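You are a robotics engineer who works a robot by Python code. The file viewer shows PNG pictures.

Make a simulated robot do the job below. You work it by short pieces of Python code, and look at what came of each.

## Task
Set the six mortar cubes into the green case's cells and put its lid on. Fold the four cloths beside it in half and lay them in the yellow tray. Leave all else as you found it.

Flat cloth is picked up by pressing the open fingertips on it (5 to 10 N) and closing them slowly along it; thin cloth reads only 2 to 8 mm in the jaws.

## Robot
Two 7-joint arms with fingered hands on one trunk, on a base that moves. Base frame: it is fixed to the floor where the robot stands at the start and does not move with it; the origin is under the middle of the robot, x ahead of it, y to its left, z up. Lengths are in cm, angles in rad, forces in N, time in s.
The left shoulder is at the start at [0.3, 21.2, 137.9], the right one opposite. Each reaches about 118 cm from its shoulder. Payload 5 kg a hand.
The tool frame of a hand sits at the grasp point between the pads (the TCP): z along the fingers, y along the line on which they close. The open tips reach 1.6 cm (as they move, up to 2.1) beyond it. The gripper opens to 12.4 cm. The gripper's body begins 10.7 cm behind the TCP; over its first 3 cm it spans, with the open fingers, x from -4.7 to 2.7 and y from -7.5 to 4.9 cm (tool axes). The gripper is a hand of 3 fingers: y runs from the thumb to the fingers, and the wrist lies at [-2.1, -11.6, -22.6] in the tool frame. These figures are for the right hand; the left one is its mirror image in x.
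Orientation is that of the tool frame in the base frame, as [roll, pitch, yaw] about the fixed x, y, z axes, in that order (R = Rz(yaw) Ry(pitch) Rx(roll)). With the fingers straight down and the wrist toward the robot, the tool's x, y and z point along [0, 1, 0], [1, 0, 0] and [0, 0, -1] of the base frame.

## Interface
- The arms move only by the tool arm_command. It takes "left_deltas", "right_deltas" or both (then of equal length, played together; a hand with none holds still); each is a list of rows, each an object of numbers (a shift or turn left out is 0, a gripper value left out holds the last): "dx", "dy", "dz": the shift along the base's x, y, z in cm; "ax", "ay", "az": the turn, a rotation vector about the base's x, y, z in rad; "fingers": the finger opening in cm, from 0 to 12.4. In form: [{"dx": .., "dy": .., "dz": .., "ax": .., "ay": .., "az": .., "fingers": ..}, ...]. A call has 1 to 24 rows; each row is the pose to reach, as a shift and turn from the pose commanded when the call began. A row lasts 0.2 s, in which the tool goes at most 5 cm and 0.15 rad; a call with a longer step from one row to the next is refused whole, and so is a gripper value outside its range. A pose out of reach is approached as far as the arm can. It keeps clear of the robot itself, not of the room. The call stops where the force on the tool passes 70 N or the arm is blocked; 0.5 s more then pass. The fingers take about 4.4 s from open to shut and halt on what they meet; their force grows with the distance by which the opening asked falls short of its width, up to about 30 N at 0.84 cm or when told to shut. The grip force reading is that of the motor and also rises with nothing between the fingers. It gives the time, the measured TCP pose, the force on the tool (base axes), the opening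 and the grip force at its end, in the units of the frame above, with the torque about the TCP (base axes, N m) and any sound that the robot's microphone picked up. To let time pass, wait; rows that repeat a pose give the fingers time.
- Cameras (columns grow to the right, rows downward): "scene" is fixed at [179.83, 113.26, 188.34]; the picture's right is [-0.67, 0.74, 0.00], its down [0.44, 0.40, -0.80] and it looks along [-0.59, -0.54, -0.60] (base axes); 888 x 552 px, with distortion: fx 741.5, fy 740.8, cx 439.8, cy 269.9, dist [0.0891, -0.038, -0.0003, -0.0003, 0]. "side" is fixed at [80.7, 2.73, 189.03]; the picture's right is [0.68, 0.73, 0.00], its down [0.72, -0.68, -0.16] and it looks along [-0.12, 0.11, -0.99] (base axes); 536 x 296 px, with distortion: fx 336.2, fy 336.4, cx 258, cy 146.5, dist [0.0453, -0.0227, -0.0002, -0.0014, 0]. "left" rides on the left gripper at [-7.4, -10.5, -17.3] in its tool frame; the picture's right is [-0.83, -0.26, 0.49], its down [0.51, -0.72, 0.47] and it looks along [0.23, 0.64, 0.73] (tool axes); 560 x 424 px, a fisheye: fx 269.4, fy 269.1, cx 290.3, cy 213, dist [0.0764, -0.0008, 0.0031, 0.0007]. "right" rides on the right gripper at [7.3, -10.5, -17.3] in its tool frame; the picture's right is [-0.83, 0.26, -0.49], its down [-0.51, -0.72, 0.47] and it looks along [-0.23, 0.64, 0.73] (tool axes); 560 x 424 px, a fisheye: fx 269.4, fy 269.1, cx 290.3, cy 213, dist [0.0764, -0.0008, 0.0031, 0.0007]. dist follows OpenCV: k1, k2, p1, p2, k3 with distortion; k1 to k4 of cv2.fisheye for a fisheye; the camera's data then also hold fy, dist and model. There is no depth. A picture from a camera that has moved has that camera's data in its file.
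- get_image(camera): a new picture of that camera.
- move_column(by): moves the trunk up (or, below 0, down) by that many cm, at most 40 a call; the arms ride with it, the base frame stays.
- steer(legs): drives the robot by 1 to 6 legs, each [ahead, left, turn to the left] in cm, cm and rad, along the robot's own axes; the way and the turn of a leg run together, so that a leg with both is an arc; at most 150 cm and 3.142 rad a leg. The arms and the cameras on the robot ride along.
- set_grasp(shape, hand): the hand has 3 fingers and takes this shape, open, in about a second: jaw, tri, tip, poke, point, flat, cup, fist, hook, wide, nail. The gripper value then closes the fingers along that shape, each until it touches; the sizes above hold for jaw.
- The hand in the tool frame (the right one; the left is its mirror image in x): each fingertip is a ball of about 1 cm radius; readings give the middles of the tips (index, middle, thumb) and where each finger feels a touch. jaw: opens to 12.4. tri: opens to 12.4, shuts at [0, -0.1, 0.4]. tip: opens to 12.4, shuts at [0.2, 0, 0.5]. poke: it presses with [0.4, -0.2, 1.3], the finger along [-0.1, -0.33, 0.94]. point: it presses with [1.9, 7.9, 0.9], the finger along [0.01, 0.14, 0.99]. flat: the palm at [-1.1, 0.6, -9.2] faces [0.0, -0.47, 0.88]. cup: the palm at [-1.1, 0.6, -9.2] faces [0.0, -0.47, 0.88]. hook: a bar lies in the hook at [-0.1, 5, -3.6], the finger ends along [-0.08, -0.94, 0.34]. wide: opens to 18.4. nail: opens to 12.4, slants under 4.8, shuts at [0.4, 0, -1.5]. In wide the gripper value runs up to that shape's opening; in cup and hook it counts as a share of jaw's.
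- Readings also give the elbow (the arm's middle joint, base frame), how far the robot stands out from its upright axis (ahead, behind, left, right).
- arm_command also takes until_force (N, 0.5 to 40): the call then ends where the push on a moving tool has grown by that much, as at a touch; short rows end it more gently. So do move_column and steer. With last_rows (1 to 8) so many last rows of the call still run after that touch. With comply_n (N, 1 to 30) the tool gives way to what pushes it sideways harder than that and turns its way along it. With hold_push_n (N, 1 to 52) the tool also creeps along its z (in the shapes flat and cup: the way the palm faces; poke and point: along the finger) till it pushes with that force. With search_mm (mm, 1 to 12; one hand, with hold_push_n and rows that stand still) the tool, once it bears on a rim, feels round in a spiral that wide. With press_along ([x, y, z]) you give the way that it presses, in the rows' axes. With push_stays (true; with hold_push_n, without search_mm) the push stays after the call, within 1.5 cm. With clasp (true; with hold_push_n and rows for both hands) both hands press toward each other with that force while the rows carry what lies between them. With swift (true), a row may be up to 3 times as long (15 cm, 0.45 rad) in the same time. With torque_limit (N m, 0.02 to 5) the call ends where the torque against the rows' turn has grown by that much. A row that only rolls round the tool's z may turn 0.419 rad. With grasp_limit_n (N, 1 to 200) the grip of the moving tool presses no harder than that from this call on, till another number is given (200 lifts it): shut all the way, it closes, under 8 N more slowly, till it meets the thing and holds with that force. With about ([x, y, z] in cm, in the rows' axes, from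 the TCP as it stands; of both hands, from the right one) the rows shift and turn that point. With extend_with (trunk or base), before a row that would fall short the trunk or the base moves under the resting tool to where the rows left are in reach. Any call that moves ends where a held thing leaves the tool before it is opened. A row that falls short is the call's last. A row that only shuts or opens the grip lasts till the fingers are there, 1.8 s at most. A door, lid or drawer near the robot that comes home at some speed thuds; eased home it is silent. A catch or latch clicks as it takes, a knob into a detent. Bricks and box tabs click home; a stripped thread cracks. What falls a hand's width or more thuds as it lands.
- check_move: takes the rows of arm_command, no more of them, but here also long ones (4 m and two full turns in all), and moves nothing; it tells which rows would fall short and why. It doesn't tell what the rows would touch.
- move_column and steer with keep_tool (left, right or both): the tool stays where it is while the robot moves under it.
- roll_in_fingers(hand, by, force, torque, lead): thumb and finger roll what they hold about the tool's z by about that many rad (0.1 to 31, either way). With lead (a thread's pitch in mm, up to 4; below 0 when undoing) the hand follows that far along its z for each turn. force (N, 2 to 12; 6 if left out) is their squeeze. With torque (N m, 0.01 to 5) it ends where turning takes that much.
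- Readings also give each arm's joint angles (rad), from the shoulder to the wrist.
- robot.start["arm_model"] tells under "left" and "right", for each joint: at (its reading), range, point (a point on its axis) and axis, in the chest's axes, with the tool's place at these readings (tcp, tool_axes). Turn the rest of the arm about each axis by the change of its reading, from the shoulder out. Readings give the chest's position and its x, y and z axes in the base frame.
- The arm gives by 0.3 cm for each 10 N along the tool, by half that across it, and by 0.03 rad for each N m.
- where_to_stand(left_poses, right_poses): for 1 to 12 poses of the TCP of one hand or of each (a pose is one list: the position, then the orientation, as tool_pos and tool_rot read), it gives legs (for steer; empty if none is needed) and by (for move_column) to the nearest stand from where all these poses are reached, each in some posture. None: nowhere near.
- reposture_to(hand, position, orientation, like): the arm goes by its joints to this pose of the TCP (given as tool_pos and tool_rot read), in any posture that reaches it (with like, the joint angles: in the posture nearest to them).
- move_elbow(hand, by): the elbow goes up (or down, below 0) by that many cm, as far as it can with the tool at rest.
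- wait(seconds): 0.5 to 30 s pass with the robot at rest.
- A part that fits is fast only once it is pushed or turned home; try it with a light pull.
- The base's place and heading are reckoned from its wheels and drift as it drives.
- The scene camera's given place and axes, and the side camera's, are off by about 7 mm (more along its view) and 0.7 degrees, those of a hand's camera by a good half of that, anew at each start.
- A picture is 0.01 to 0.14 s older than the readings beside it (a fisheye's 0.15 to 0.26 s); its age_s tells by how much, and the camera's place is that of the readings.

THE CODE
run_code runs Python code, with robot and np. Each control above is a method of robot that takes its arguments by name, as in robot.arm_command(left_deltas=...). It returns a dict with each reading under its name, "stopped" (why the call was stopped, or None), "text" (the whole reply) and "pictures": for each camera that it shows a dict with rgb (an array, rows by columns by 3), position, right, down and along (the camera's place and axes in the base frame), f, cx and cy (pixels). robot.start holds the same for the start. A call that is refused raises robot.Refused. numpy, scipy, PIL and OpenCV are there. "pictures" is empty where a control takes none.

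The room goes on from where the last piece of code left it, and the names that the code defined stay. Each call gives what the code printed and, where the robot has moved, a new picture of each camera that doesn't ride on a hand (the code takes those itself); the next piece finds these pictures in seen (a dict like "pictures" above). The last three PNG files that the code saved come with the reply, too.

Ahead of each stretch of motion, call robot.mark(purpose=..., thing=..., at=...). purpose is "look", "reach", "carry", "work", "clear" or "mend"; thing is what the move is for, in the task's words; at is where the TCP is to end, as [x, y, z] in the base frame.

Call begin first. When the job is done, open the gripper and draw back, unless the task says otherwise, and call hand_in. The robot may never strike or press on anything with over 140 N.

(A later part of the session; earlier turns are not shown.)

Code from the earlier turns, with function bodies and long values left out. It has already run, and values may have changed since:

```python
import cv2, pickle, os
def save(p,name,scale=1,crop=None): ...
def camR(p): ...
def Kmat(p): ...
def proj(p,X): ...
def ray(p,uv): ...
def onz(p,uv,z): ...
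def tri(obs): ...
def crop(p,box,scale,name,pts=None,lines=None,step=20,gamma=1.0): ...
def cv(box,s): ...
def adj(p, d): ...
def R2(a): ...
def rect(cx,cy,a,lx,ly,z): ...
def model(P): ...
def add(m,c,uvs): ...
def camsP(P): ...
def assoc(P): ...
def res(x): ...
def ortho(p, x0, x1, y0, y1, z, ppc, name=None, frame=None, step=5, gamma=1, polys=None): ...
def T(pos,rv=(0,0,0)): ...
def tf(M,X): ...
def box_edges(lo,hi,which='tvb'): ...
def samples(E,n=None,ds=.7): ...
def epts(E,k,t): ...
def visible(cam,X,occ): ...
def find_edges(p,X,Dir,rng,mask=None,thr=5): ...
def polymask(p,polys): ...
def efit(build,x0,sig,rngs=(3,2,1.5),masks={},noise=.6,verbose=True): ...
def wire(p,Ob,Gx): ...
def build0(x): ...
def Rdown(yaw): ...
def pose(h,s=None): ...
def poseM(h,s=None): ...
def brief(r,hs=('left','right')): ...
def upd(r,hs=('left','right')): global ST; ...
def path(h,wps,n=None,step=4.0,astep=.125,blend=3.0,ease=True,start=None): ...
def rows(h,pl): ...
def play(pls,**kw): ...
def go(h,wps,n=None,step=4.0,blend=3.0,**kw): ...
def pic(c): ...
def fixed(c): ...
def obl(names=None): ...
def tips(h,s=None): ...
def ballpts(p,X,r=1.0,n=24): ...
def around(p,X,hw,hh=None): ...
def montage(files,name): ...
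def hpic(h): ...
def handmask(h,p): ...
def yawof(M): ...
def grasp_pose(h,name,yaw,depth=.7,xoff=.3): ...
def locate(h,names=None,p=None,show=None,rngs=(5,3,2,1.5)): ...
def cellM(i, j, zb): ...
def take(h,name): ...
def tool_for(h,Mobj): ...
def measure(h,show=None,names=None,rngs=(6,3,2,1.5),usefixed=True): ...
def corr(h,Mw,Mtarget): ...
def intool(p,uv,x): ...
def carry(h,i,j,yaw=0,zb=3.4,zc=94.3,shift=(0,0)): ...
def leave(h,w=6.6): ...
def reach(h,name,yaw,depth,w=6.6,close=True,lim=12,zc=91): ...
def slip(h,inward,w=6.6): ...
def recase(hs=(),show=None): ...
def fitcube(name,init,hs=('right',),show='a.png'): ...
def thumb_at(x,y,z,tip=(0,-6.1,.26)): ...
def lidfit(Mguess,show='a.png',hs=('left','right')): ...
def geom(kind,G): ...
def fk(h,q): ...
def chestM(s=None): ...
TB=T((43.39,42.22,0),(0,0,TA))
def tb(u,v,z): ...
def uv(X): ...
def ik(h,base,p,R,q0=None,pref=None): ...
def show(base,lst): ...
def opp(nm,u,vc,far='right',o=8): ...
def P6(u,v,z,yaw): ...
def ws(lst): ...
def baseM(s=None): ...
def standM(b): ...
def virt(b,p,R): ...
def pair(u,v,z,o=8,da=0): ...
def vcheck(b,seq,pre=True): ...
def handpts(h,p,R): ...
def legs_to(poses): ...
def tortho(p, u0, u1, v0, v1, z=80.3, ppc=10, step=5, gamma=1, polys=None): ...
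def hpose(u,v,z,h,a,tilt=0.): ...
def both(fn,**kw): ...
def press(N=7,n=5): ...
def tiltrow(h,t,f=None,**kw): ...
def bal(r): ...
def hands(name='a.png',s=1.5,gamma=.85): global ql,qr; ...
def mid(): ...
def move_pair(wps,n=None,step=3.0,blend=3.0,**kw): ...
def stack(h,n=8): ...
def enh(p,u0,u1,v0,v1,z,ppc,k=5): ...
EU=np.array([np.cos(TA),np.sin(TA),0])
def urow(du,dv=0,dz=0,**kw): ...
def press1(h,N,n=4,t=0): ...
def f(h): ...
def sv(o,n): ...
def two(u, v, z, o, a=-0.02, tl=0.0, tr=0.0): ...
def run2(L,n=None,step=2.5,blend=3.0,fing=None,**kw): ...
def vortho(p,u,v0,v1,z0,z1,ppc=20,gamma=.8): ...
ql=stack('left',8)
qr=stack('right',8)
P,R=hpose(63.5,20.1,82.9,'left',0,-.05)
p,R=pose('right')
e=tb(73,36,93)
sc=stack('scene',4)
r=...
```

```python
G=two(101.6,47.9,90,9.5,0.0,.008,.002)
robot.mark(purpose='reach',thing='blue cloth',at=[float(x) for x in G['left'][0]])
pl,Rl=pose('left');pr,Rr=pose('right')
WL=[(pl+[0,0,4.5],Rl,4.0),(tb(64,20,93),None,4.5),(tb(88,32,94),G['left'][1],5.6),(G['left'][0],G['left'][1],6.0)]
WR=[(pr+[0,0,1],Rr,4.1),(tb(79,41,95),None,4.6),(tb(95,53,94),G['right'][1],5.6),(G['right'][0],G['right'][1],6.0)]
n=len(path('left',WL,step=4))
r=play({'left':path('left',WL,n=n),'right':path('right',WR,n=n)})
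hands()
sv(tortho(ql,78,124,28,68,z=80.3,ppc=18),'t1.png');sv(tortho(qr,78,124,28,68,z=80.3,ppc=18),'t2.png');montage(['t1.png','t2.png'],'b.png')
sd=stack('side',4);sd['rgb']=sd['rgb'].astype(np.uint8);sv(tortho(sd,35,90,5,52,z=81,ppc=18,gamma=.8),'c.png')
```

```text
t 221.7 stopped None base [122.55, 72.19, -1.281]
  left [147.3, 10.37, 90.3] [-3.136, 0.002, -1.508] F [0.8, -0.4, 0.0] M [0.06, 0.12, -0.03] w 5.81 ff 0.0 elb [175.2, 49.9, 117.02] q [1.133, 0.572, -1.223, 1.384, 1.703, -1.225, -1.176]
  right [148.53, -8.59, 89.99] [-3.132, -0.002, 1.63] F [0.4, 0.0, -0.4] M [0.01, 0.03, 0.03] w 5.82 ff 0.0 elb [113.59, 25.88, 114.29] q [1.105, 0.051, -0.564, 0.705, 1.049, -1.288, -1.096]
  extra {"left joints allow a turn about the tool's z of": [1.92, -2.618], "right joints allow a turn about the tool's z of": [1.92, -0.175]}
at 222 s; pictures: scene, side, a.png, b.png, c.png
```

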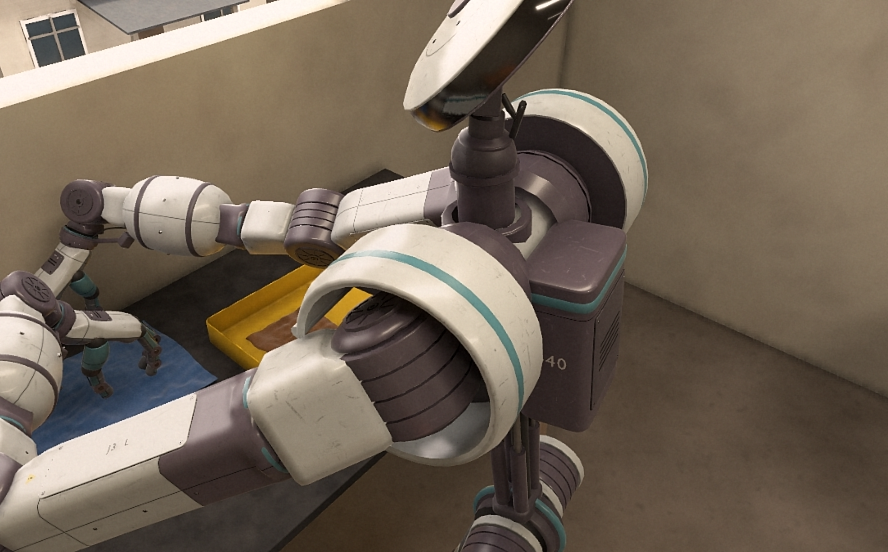

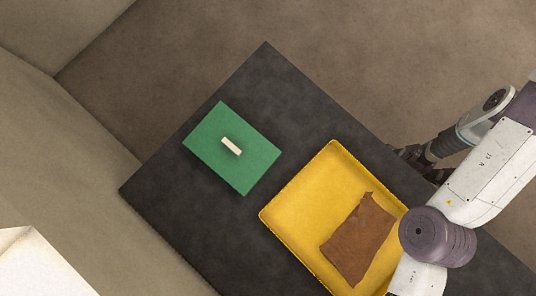

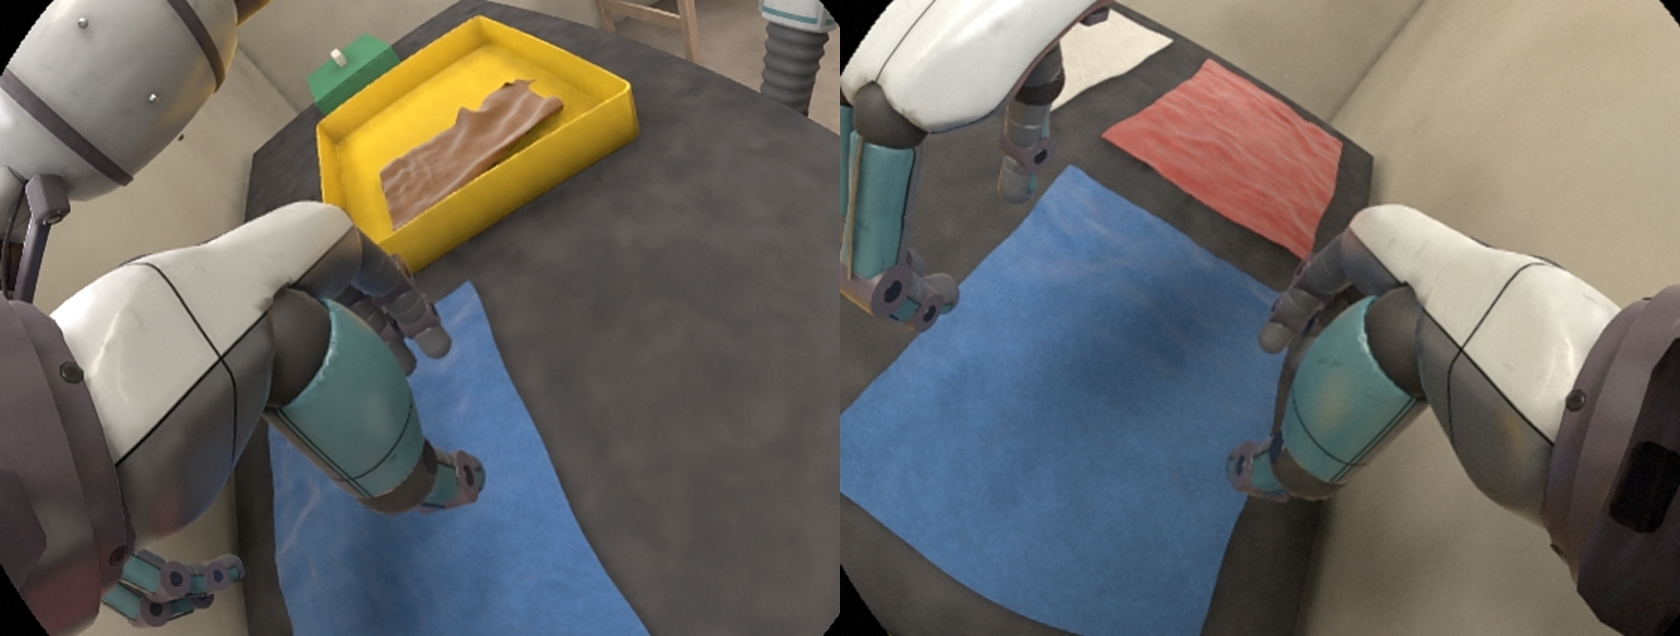

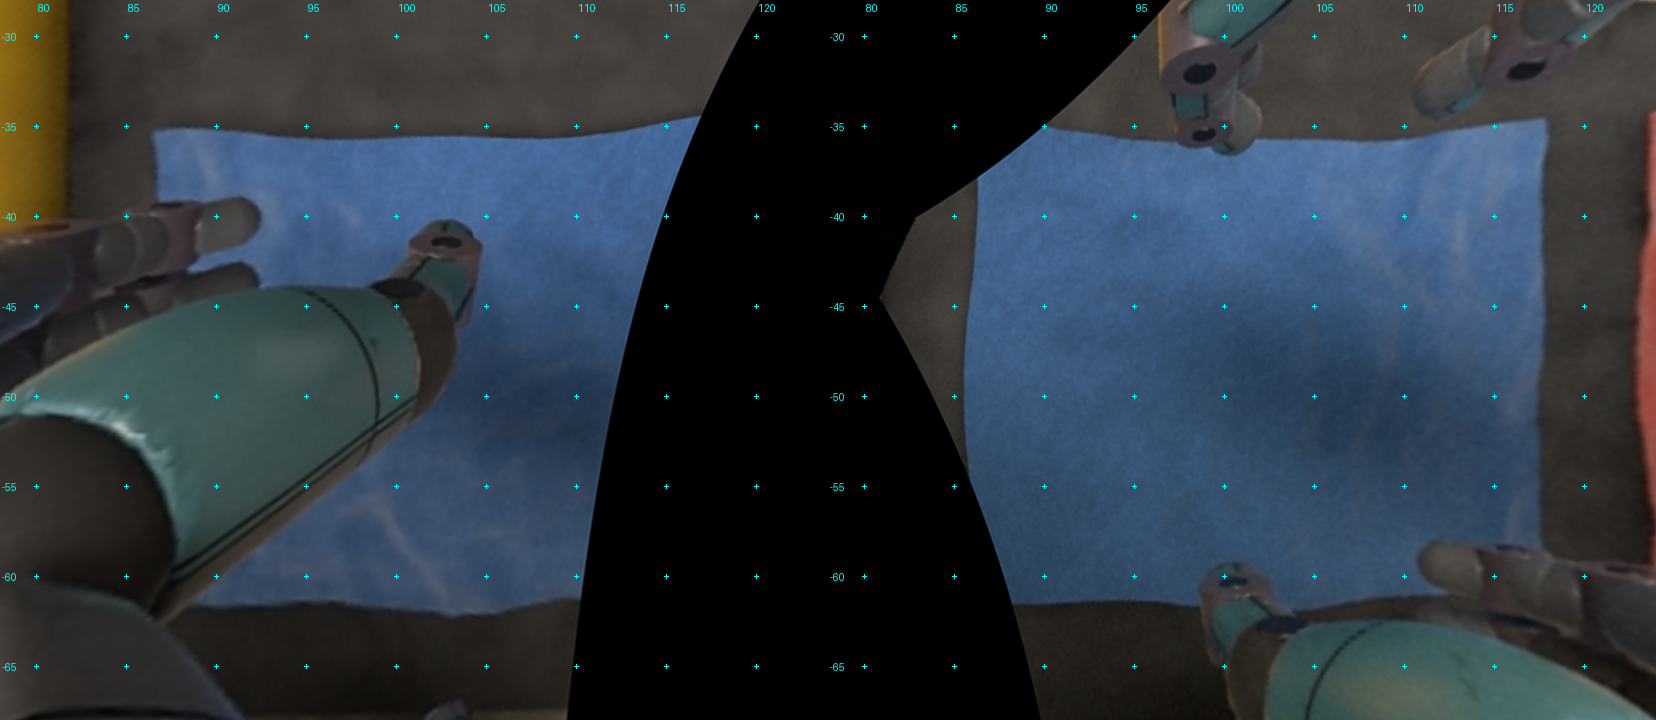

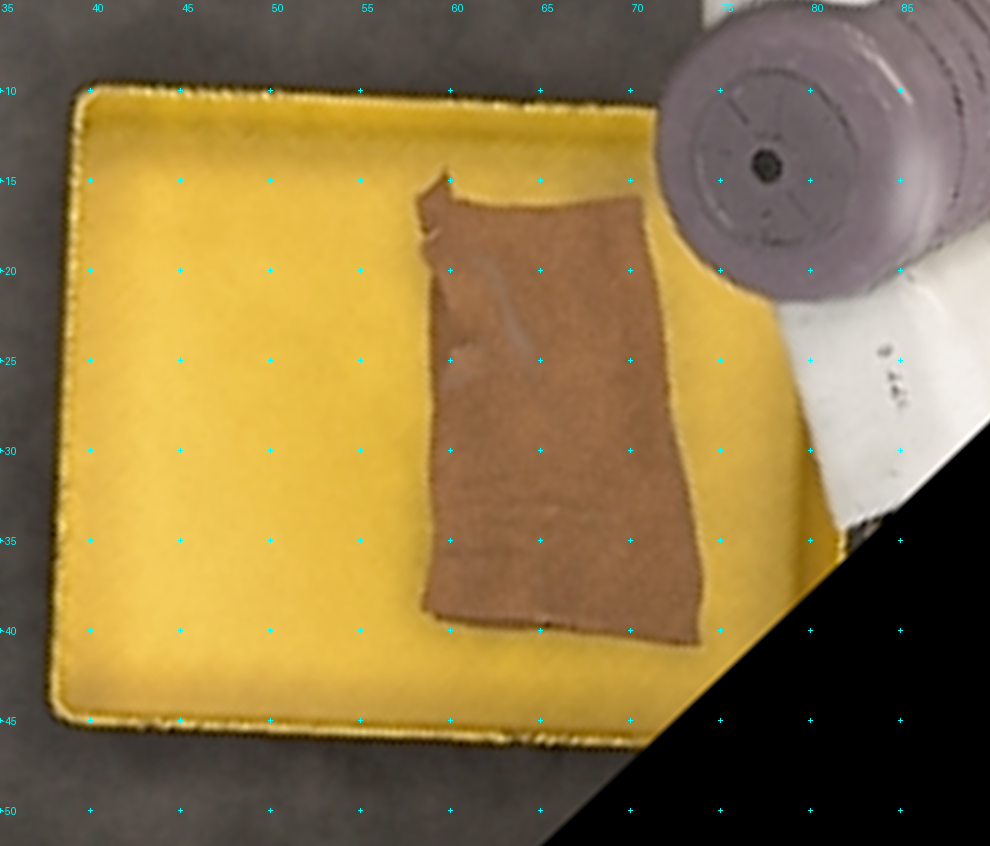

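```python
ql=stack('left',8);qr=stack('right',8)
ql['rgb']=ql['rgb'].astype(np.uint8);qr['rgb']=qr['rgb'].astype(np.uint8)
crop(ql,(235,35,395,165),8,'a.png',step=10,gamma=.8)
def sample(p,U,V,z):
    U,V=np.broadcast_arrays(U,V);W=tf(TB,np.c_[U.ravel(),-V.ravel(),np.full(U.size,z)]);a=proj(p,W).astype(np.float32)
    return cv2.remap(p['rgb'].astype(np.float32),a[:,0].reshape(1,-1),a[:,1].reshape(1,-1),cv2.INTER_LINEAR)[0],a
def edge_u(p,v,u0,u1,z=80.3,key=lambda c:c[:,2]-c[:,0]):
    U=np.arange(u0,u1,.05);c,a=sample(p,U,np.full(U.size,v),z);k=key(c);from scipy.ndimage import gaussian_filter1d as g1
    d=np.abs(np.gradient(g1(k,4)));i=np.argmax(d);return round(U[i],2),round(float(d[i]),1)
for v in (36.5,37.5,38.5,40,45,50,54,56,57,58):
    print(v,'R',edge_u(qr,v,83,90),edge_u(qr,v,114,121),'L',edge_u(ql,v,83.5,90))
```

```text
36.5 R (np.float64(88.05), 6.4) (np.float64(117.8), 4.6) L (np.float64(86.65), 4.4)
37.5 R (np.float64(86.75), 6.8) (np.float64(117.65), 4.6) L (np.float64(86.75), 4.8)
38.5 R (np.float64(86.3), 6.8) (np.float64(117.6), 4.7) L (np.float64(86.75), 4.6)
40 R (np.float64(86.25), 6.4) (np.float64(117.65), 4.6) L (np.float64(88.25), 0.1)
45 R (np.float64(85.8), 6.6) (np.float64(117.85), 3.8) L (np.float64(87.75), 0.9)
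50 R (np.float64(85.5), 5.4) (np.float64(117.45), 3.2) L (np.float64(86.65), 0.2)
54 R (np.float64(85.8), 4.4) (np.float64(117.45), 3.0) L (np.float64(86.25), 1.7)
56 R (np.float64(86.35), 4.7) (np.float64(117.55), 3.0) L (np.float64(87.25), 1.8)
57 R (np.float64(86.75), 4.5) (np.float64(117.5), 2.9) L (np.float64(87.55), 1.7)
58 R (np.float64(87.1), 4.5) (np.float64(117.65), 3.0) L (np.float64(87.65), 1.4)
at 222 s; pictures: a.png
```

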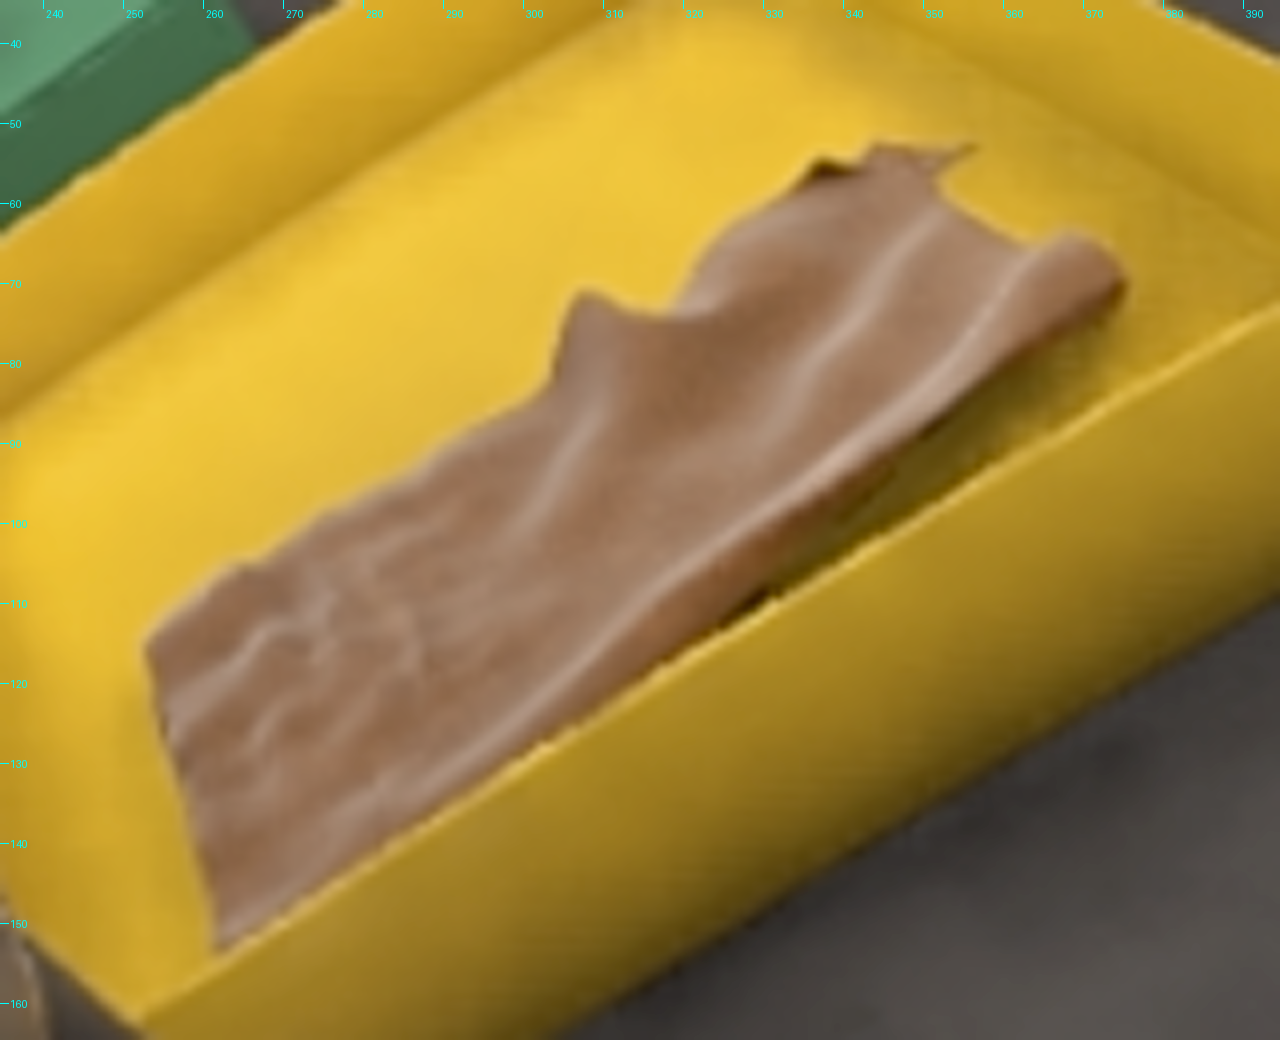

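```python
for v in (56.8,57.3,57.8):
    g=hpose(102.3,v,80.6,'right',0,.002)
    print(v,robot.check_move(right_deltas=rows('right',[(g[0],g[1],None)]))['text'].split('\n')[0])
```

```text
56.8 every row is in reach
57.3 every row is in reach
57.8 every row is in reach
at 222 s; pictures: scene, side
```

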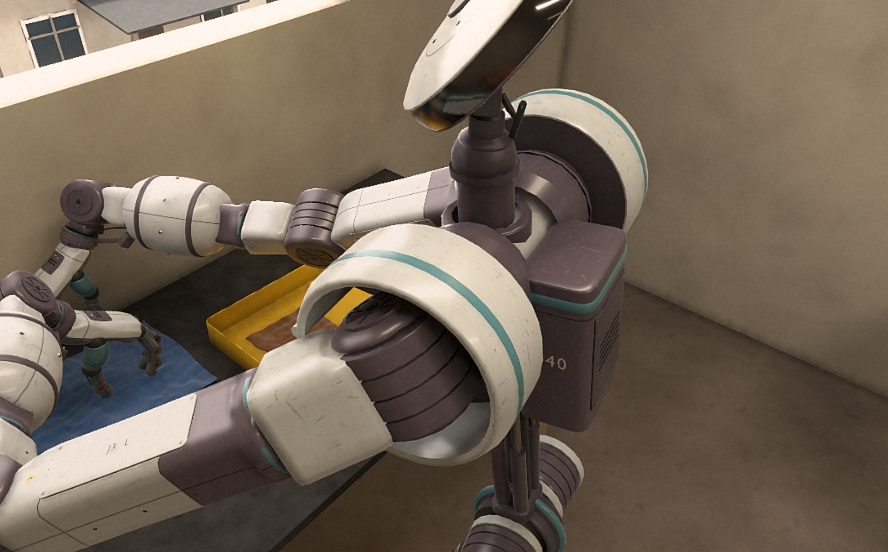

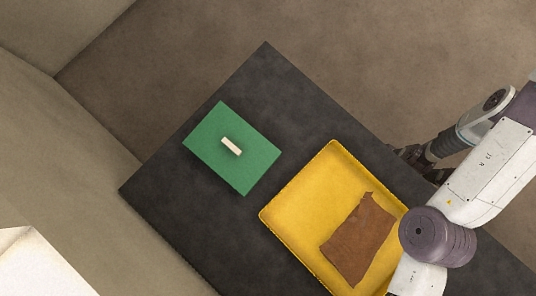

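```python
G={'left':hpose(102.8,38.5,82.5,'left',-.01,.012),'right':hpose(102.3,57.6,82.3,'right',-.01,.004)}
robot.mark(purpose='reach',thing='blue cloth',at=[float(x) for x in G['left'][0]-[0,0,.7]])
r=both(lambda h:path(h,[(G[h][0]+[0,0,2.5],G[h][1]),(G[h][0],G[h][1])],n=5,step=2.5,blend=1.5))
r=press(7,6);bal(r)
print(uv(pose('left')[0]),uv(pose('right')[0]))
```

```text
t 223.3 stopped None base [122.55, 72.19, -1.281]
  left [148.43, 10.43, 82.47] [-3.131, -0.002, -1.517] F [0.0, 0.2, 0.3] M [-0.03, -0.04, 0.01] w 5.81 ff 0.1 elb [173.3, 50.2, 114.12] q [1.068, 0.532, -1.241, 1.26, 1.695, -1.176, -1.307]
  right [149.18, -8.7, 82.35] [-3.138, 0.002, 1.623] F [0.5, 0.1, -0.4] M [0.0, 0.03, 0.02] w 5.82 ff 0.1 elb [117.31, 26.41, 115.71] q [1.136, -0.03, -0.538, 0.421, 1.066, -1.145, -1.281]
  extra {"left joints allow a turn about the tool's z of": [1.92, -2.967], "right joints allow a turn about the tool's z of": [2.094, 0.0]}
t 225.0 stopped None base [122.55, 72.19, -1.281]
  left [148.35, 10.46, 81.87] [-3.138, -0.002, -1.518] F [1.4, -0.3, 7.8] M [0.05, 0.16, -0.06] w 5.89 ff 0.1 elb [172.98, 50.08, 113.71] q [1.059, 0.525, -1.236, 1.241, 1.698, -1.175, -1.325]
  right [149.21, -8.75, 81.51] [-3.136, 0.003, 1.623] F [0.4, 0.1, 9.9] M [0.03, 0.43, 0.07] w 5.94 ff 0.1 elb [118.69, 26.1, 117.2] q [1.169, -0.056, -0.525, 0.318, 1.075, -1.115, -1.339]
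  extra {'left_mean force': [0.66, 0.17, 4.77], 'right_mean force': [0.09, -0.26, 4.52], 'right_touch': [None, None, [0.47, -4.62, 1.57]], "left joints allow a turn about the tool's z of": [1.92, -2.967], "right joints allow a turn about the tool's z of": [2.094, 0.0]}
left tips [[-0.73, 3.77, 0.51], [1.49, 3.92, 0.55], [-0.01, -4.03, 0.36]] F [ 0.39 -1.41 -7.79] M [-0.16 -0.06  0.06] centre of push y 2.0
right tips [[0.88, 3.88, 0.41], [-1.47, 3.96, 0.35], [-0.03, -4.03, 0.38]] F [ 0.05  0.35 -9.9 ] M [ 0.43  0.05 -0.07] centre of push y -4.3
[[102.71  38.43  81.87]] [[102.33  57.65  81.51]]
at 225 s; pictures: scene, side
```

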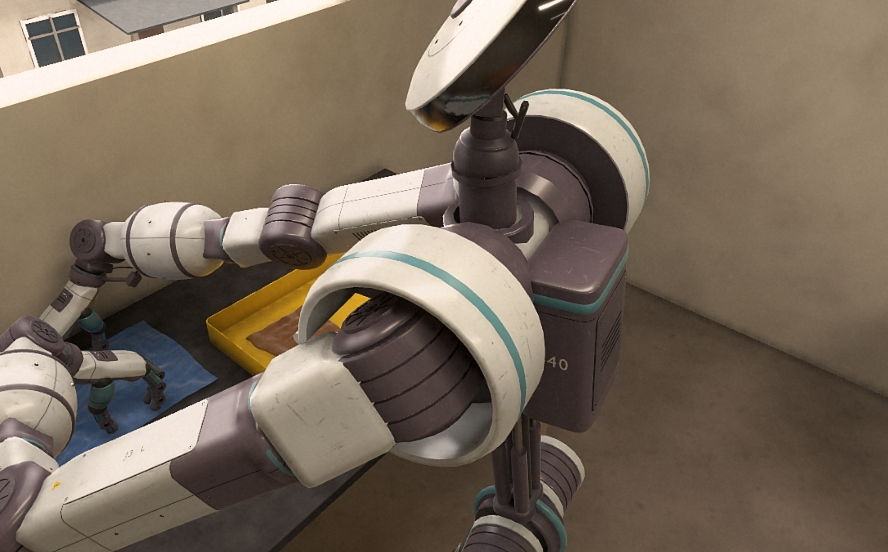

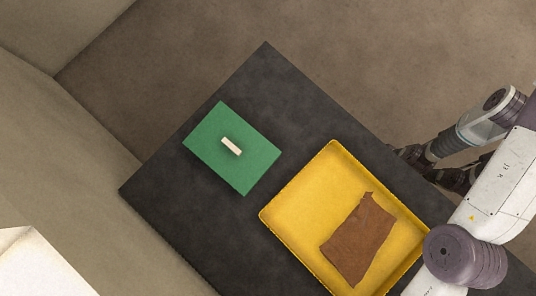

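```python
r=robot.arm_command(left_deltas=[tiltrow('left',-.003)]*3,right_deltas=[tiltrow('right',.018)]*3,hold_push_n=7);upd(r);bal(r)
```

```text
t 225.9 stopped None base [122.55, 72.19, -1.281]
  left [148.38, 10.42, 81.86] [-3.138, -0.002, -1.518] F [1.4, 1.0, 6.1] M [0.05, 0.13, -0.1] w 5.98 ff 0.0 elb [173.01, 50.22, 113.71] q [1.059, 0.527, -1.236, 1.244, 1.698, -1.175, -1.325]
  right [149.28, -8.76, 81.53] [-3.127, 0.007, 1.625] F [-1.1, 1.3, 5.0] M [0.02, -0.09, 0.07] w 5.95 ff 0.0 elb [118.59, 26.2, 116.91] q [1.164, -0.054, -0.532, 0.337, 1.066, -1.119, -1.325]
  extra {'left_mean force': [1.33, 0.3, 6.09], 'right_mean force': [-0.95, 1.15, 6.02], "left joints allow a turn about the tool's z of": [1.92, -2.967], "right joints allow a turn about the tool's z of": [1.92, 0.0]}
left tips [[-0.98, 3.91, 0.51], [1.52, 3.85, 0.42], [-0.01, -4.03, 0.36]] F [-0.91 -1.47 -6.1 ] M [-0.13 -0.06  0.1 ] centre of push y 2.1
right tips [[0.76, 3.91, 0.51], [-1.52, 4.0, 0.57], [0.09, -4.05, 0.36]] F [ 1.32 -1.1  -4.99] M [-0.09  0.01 -0.07] centre of push y 1.8
at 226 s; pictures: scene, side
```

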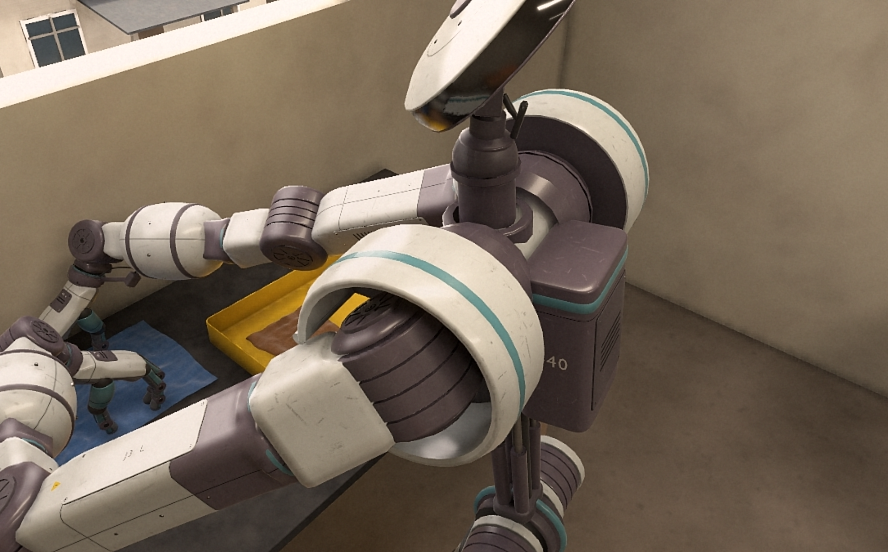

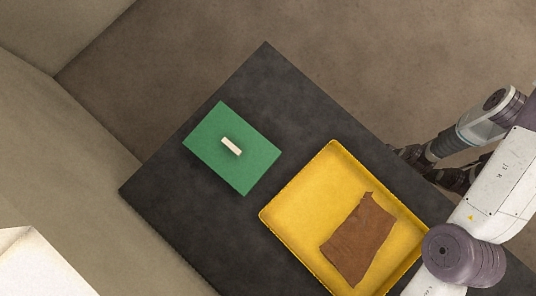

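```python
robot.mark(purpose='work',thing='blue cloth',at=[float(x) for x in pose('left')[0]])
r=robot.arm_command(left_deltas=[{'fingers':0}]*2,right_deltas=[{'fingers':0}]*2,hold_push_n=7);upd(r);bal(r)
hands()
sv(tortho(ql,80,124,28,68,z=80.3,ppc=18),'t1.png');sv(tortho(qr,80,124,28,68,z=80.3,ppc=18),'t2.png');montage(['t1.png','t2.png'],'b.png')
print(uv(pose('left')[0]),uv(pose('right')[0]))
```

```text
t 228.2 stopped stopped in row 1 (right hand): the held thing left the tool; the commanded pose is now the measured one base [122.55, 72.19, -1.281]
  left [148.37, 10.19, 81.97] [-3.136, -0.004, -1.517] F [0.6, 0.3, 0.0] M [-0.05, 0.09, 0.02] w 2.98 ff 0.1 elb [173.01, 50.11, 113.79] q [1.061, 0.527, -1.234, 1.246, 1.695, -1.175, -1.319]
  right [149.46, -8.95, 81.59] [-3.131, 0.007, 1.623] F [0.8, 0.0, 0.7] M [0.0, 0.09, 0.03] w 2.64 ff 0.0 elb [118.7, 26.1, 117.21] q [1.169, -0.058, -0.529, 0.328, 1.068, -1.115, -1.33]
  extra {"left joints allow a turn about the tool's z of": [1.92, -2.793], "right joints allow a turn about the tool's z of": [1.92, 0.0], 'stopped in row 1 (right hand)': 'the held thing left the tool; the commanded pose is now the measured one'}
left tips [[-0.94, 3.67, 0.5], [1.57, 0.78, 0.49], [-0.01, -2.73, 0.3]] F [-0.27 -0.62  0.  ] M [-0.09  0.04 -0.02] centre of push y 18.5
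right tips [[0.77, 3.42, 0.55], [-1.44, 2.01, 0.48], [0.01, -2.14, 0.39]] F [-0.05  0.79 -0.71] M [ 0.09  0.   -0.03] centre of push y -12.7
[[102.71  38.7   81.97]] [[102.57  57.87  81.59]]
at 228 s; pictures: scene, side, a.png, b.png
```

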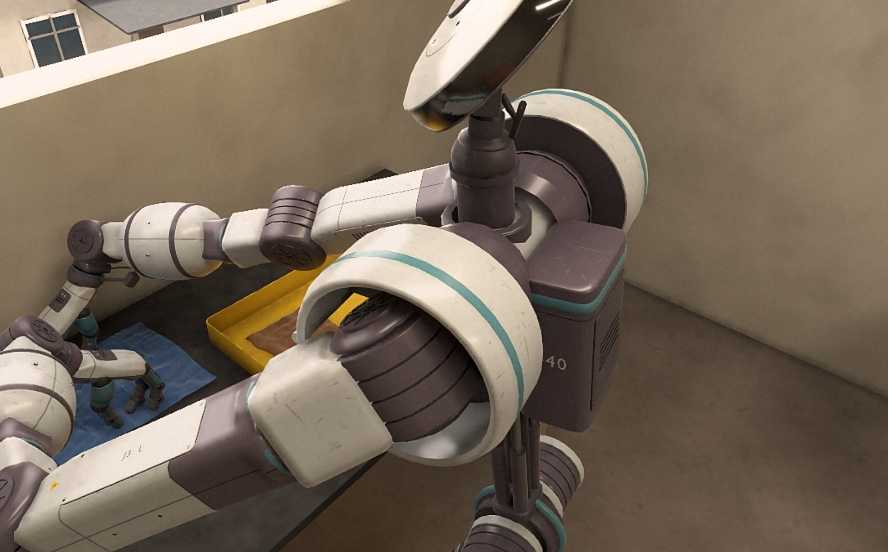

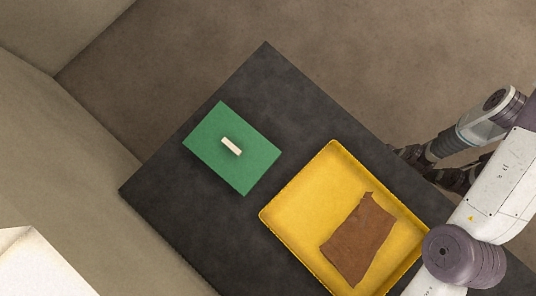

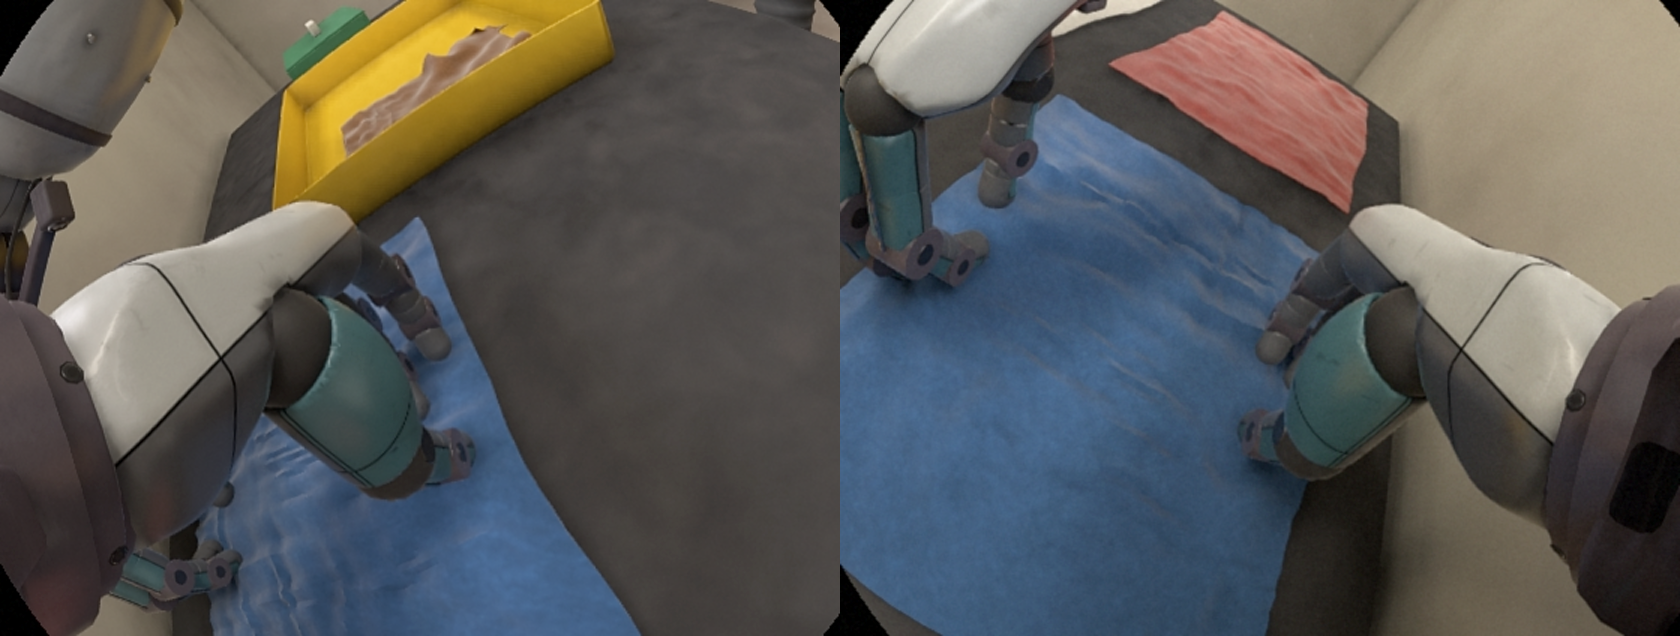

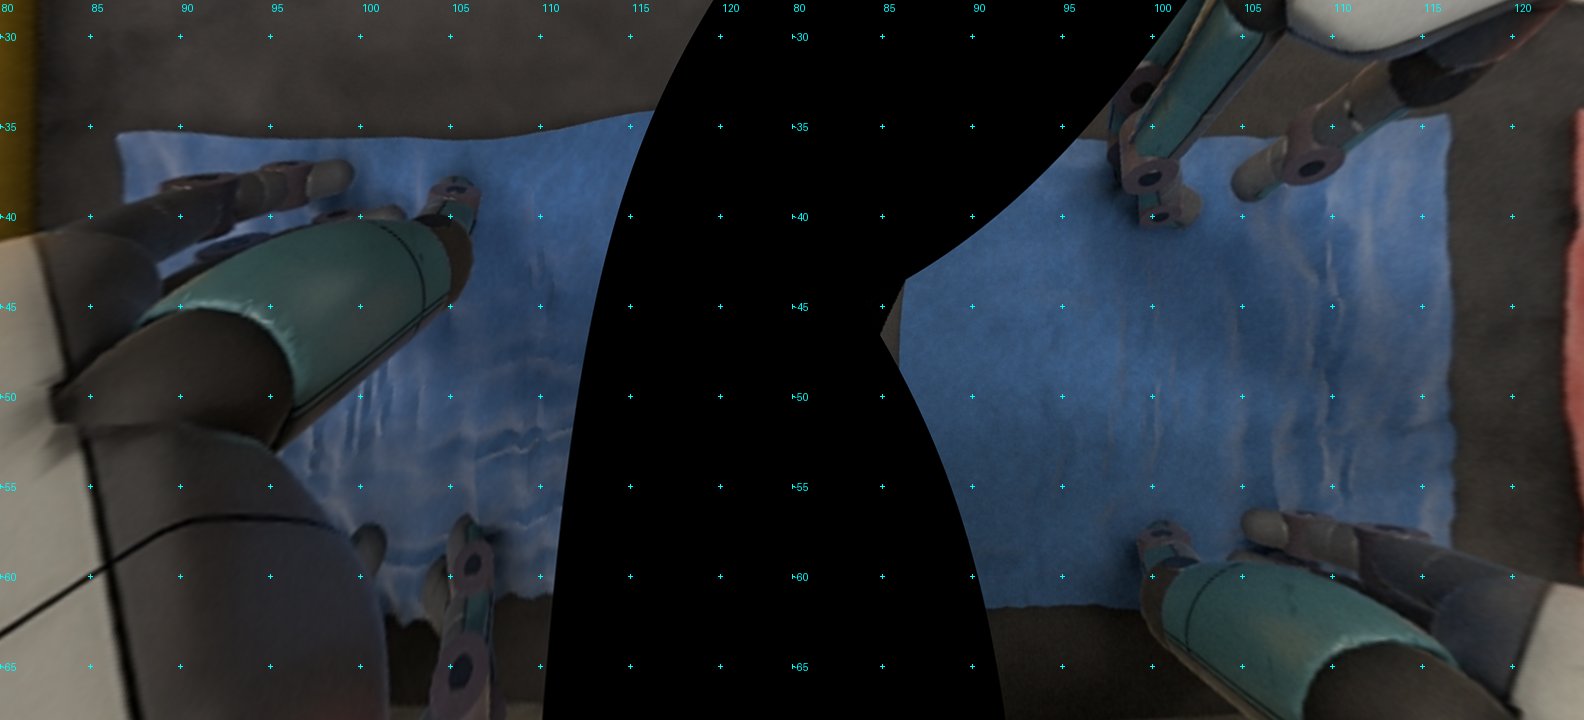

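```python
robot.mark(purpose='mend',thing='blue cloth',at=[float(x) for x in tb(101.9,38.5,81.8)])
W={}
for h,(u,v,t) in {'left':(101.9,38.5,.002),'right':(101.45,57.6,.013)}.items():
    p,R=pose(h);g=hpose(u,v,p[2]+.35,h,-.01,t)
    W[h]=[(p+[0,0,.45],R,None),(g[0]+[0,0,.1],g[1],6.0),(g[0],g[1],6.0),(g[0],g[1],6.0)]
r=play(W)
r=press(5,6);bal(r)
print(uv(pose('left')[0]),uv(pose('right')[0]))
```

```text
t 230.6 stopped None base [122.55, 72.19, -1.281]
  left [147.71, 10.36, 82.47] [-3.136, -0.004, -1.517] F [0.3, 0.0, 0.4] M [-0.02, 0.01, -0.02] w 5.82 ff 0.2 elb [173.11, 50.11, 113.81] q [1.061, 0.527, -1.232, 1.265, 1.686, -1.175, -1.299]
  right [148.32, -8.66, 82.01] [-3.131, 0.007, 1.623] F [0.4, -0.2, 0.0] M [0.02, 0.07, 0.04] w 5.68 ff 0.0 elb [116.29, 26.59, 114.69] q [1.112, -0.01, -0.536, 0.469, 1.051, -1.157, -1.264]
  extra {"left joints allow a turn about the tool's z of": [1.92, -2.793], "right joints allow a turn about the tool's z of": [2.094, 0.0]}
t 232.2 stopped None base [122.55, 72.19, -1.281]
  left [147.61, 10.38, 81.88] [-3.141, -0.002, -1.515] F [1.6, -1.5, 5.6] M [0.01, 0.14, 0.06] w 5.97 ff 0.0 elb [172.69, 50.1, 113.5] q [1.052, 0.52, -1.23, 1.25, 1.688, -1.171, -1.311]
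  right [148.4, -8.6, 81.47] [-3.134, 0.004, 1.623] F [-0.6, -0.6, 6.9] M [0.02, -0.08, 0.04] w 6.0 ff 0.1 elb [116.99, 26.52, 115.4] q [1.127, -0.024, -0.527, 0.415, 1.059, -1.143, -1.295]
  extra {'left_mean force': [0.85, -0.35, 2.98], 'right_mean force': [0.08, -0.53, 3.26], "left joints allow a turn about the tool's z of": [1.92, -2.793], "right joints allow a turn about the tool's z of": [2.094, 0.0]}
left tips [[-0.87, 3.83, 0.47], [1.6, 4.07, 0.39], [0.08, -4.06, 0.42]] F [ 1.6  -1.52 -5.6 ] M [-0.14 -0.02 -0.06] centre of push y 2.5
right tips [[0.93, 3.89, 0.44], [-1.64, 3.91, 0.42], [0.02, -4.18, 0.31]] F [-0.6  -0.68 -6.89] M [-0.08  0.02 -0.04] centre of push y 1.2
[[101.96  38.46  81.88]] [[101.53  57.45  81.47]]
at 232 s; pictures: scene, side
```

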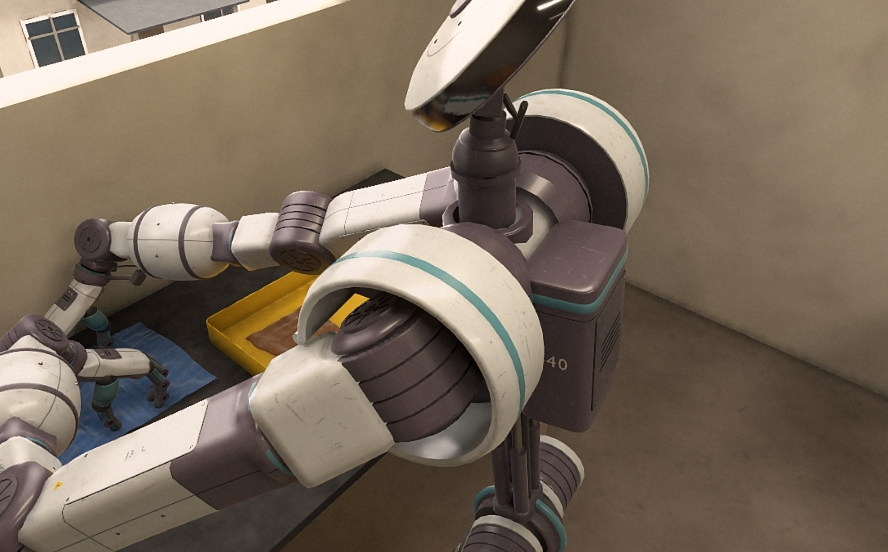

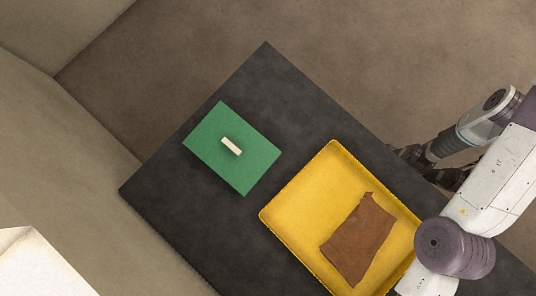

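```python
r=robot.arm_command(left_deltas=[tiltrow('left',-.012)]*3,right_deltas=[tiltrow('right',-.003)]*3,hold_push_n=5);upd(r,());bal(r)
robot.mark(purpose='work',thing='blue cloth',at=[float(x) for x in pose('left')[0]])
r=robot.arm_command(left_deltas=[{'fingers':0}]*2,right_deltas=[{'fingers':0}]*2,hold_push_n=5);upd(r);bal(r)
hands()
sv(tortho(ql,80,124,28,68,z=80.3,ppc=18),'t1.png');sv(tortho(qr,80,124,28,68,z=80.3,ppc=18),'t2.png');montage(['t1.png','t2.png'],'b.png')
print(uv(pose('left')[0]),uv(pose('right')[0]))
```

```text
t 233.1 stopped None base [122.55, 72.19, -1.281]
  extra {'left_mean force': [0.59, -0.31, 4.89], 'right_mean force': [0.39, 0.66, 4.61], "left joints allow a turn about the tool's z of": [1.92, -2.793], "right joints allow a turn about the tool's z of": [2.094, 0.0]}
left tips [[-0.89, 3.98, 0.5], [1.6, 4.07, 0.39], [0.02, -4.1, 0.35]] F [ 0.04 -0.38 -4.3 ] M [0.13 0.03 0.01] centre of push y -3.0
right tips [[0.88, 3.97, 0.5], [-1.49, 4.07, 0.45], [0.02, -4.16, 0.46]] F [ 0.16  0.46 -4.01] M [0.12 0.02 0.02] centre of push y -3.0
t 237.2 stopped None base [122.55, 72.19, -1.281]
  left [147.56, 10.44, 81.74] [3.129, -0.004, -1.515] F [0.0, 1.1, 7.3] M [0.03, 0.06, -0.02] w 0.45 ff 19.7 elb [172.7, 50.18, 113.2] q [1.045, 0.518, -1.22, 1.244, 1.696, -1.171, -1.323]
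  right [148.47, -8.62, 81.56] [-3.136, 0.005, 1.625] F [2.3, 0.1, 8.8] M [0.01, -0.04, 0.04] w 0.27 ff 19.9 elb [117.09, 26.49, 115.41] q [1.127, -0.026, -0.525, 0.414, 1.059, -1.141, -1.3]
  extra {'left_mean force': [0.72, -0.64, 7.59], 'right_mean force': [2.62, 0.03, 8.21], "left joints allow a turn about the tool's z of": [1.92, -2.793], "right joints allow a turn about the tool's z of": [2.094, 0.0]}
left tips [[-0.81, 0.63, 0.35], [1.56, -0.13, 0.28], [-0.2, -1.26, 0.1]] F [-1.07  0.03 -7.3 ] M [-0.06 -0.03  0.02] centre of push y 0.8
right tips [[0.83, 0.7, 0.3], [-1.54, 0.13, 0.52], [0.25, -0.67, 0.11]] F [-0.07  2.25 -8.81] M [-0.04  0.01 -0.04] centre of push y 0.5
[[101.92  38.4   81.74]] [[101.6   57.48  81.56]]
at 237 s; pictures: scene, side, a.png, b.png
```

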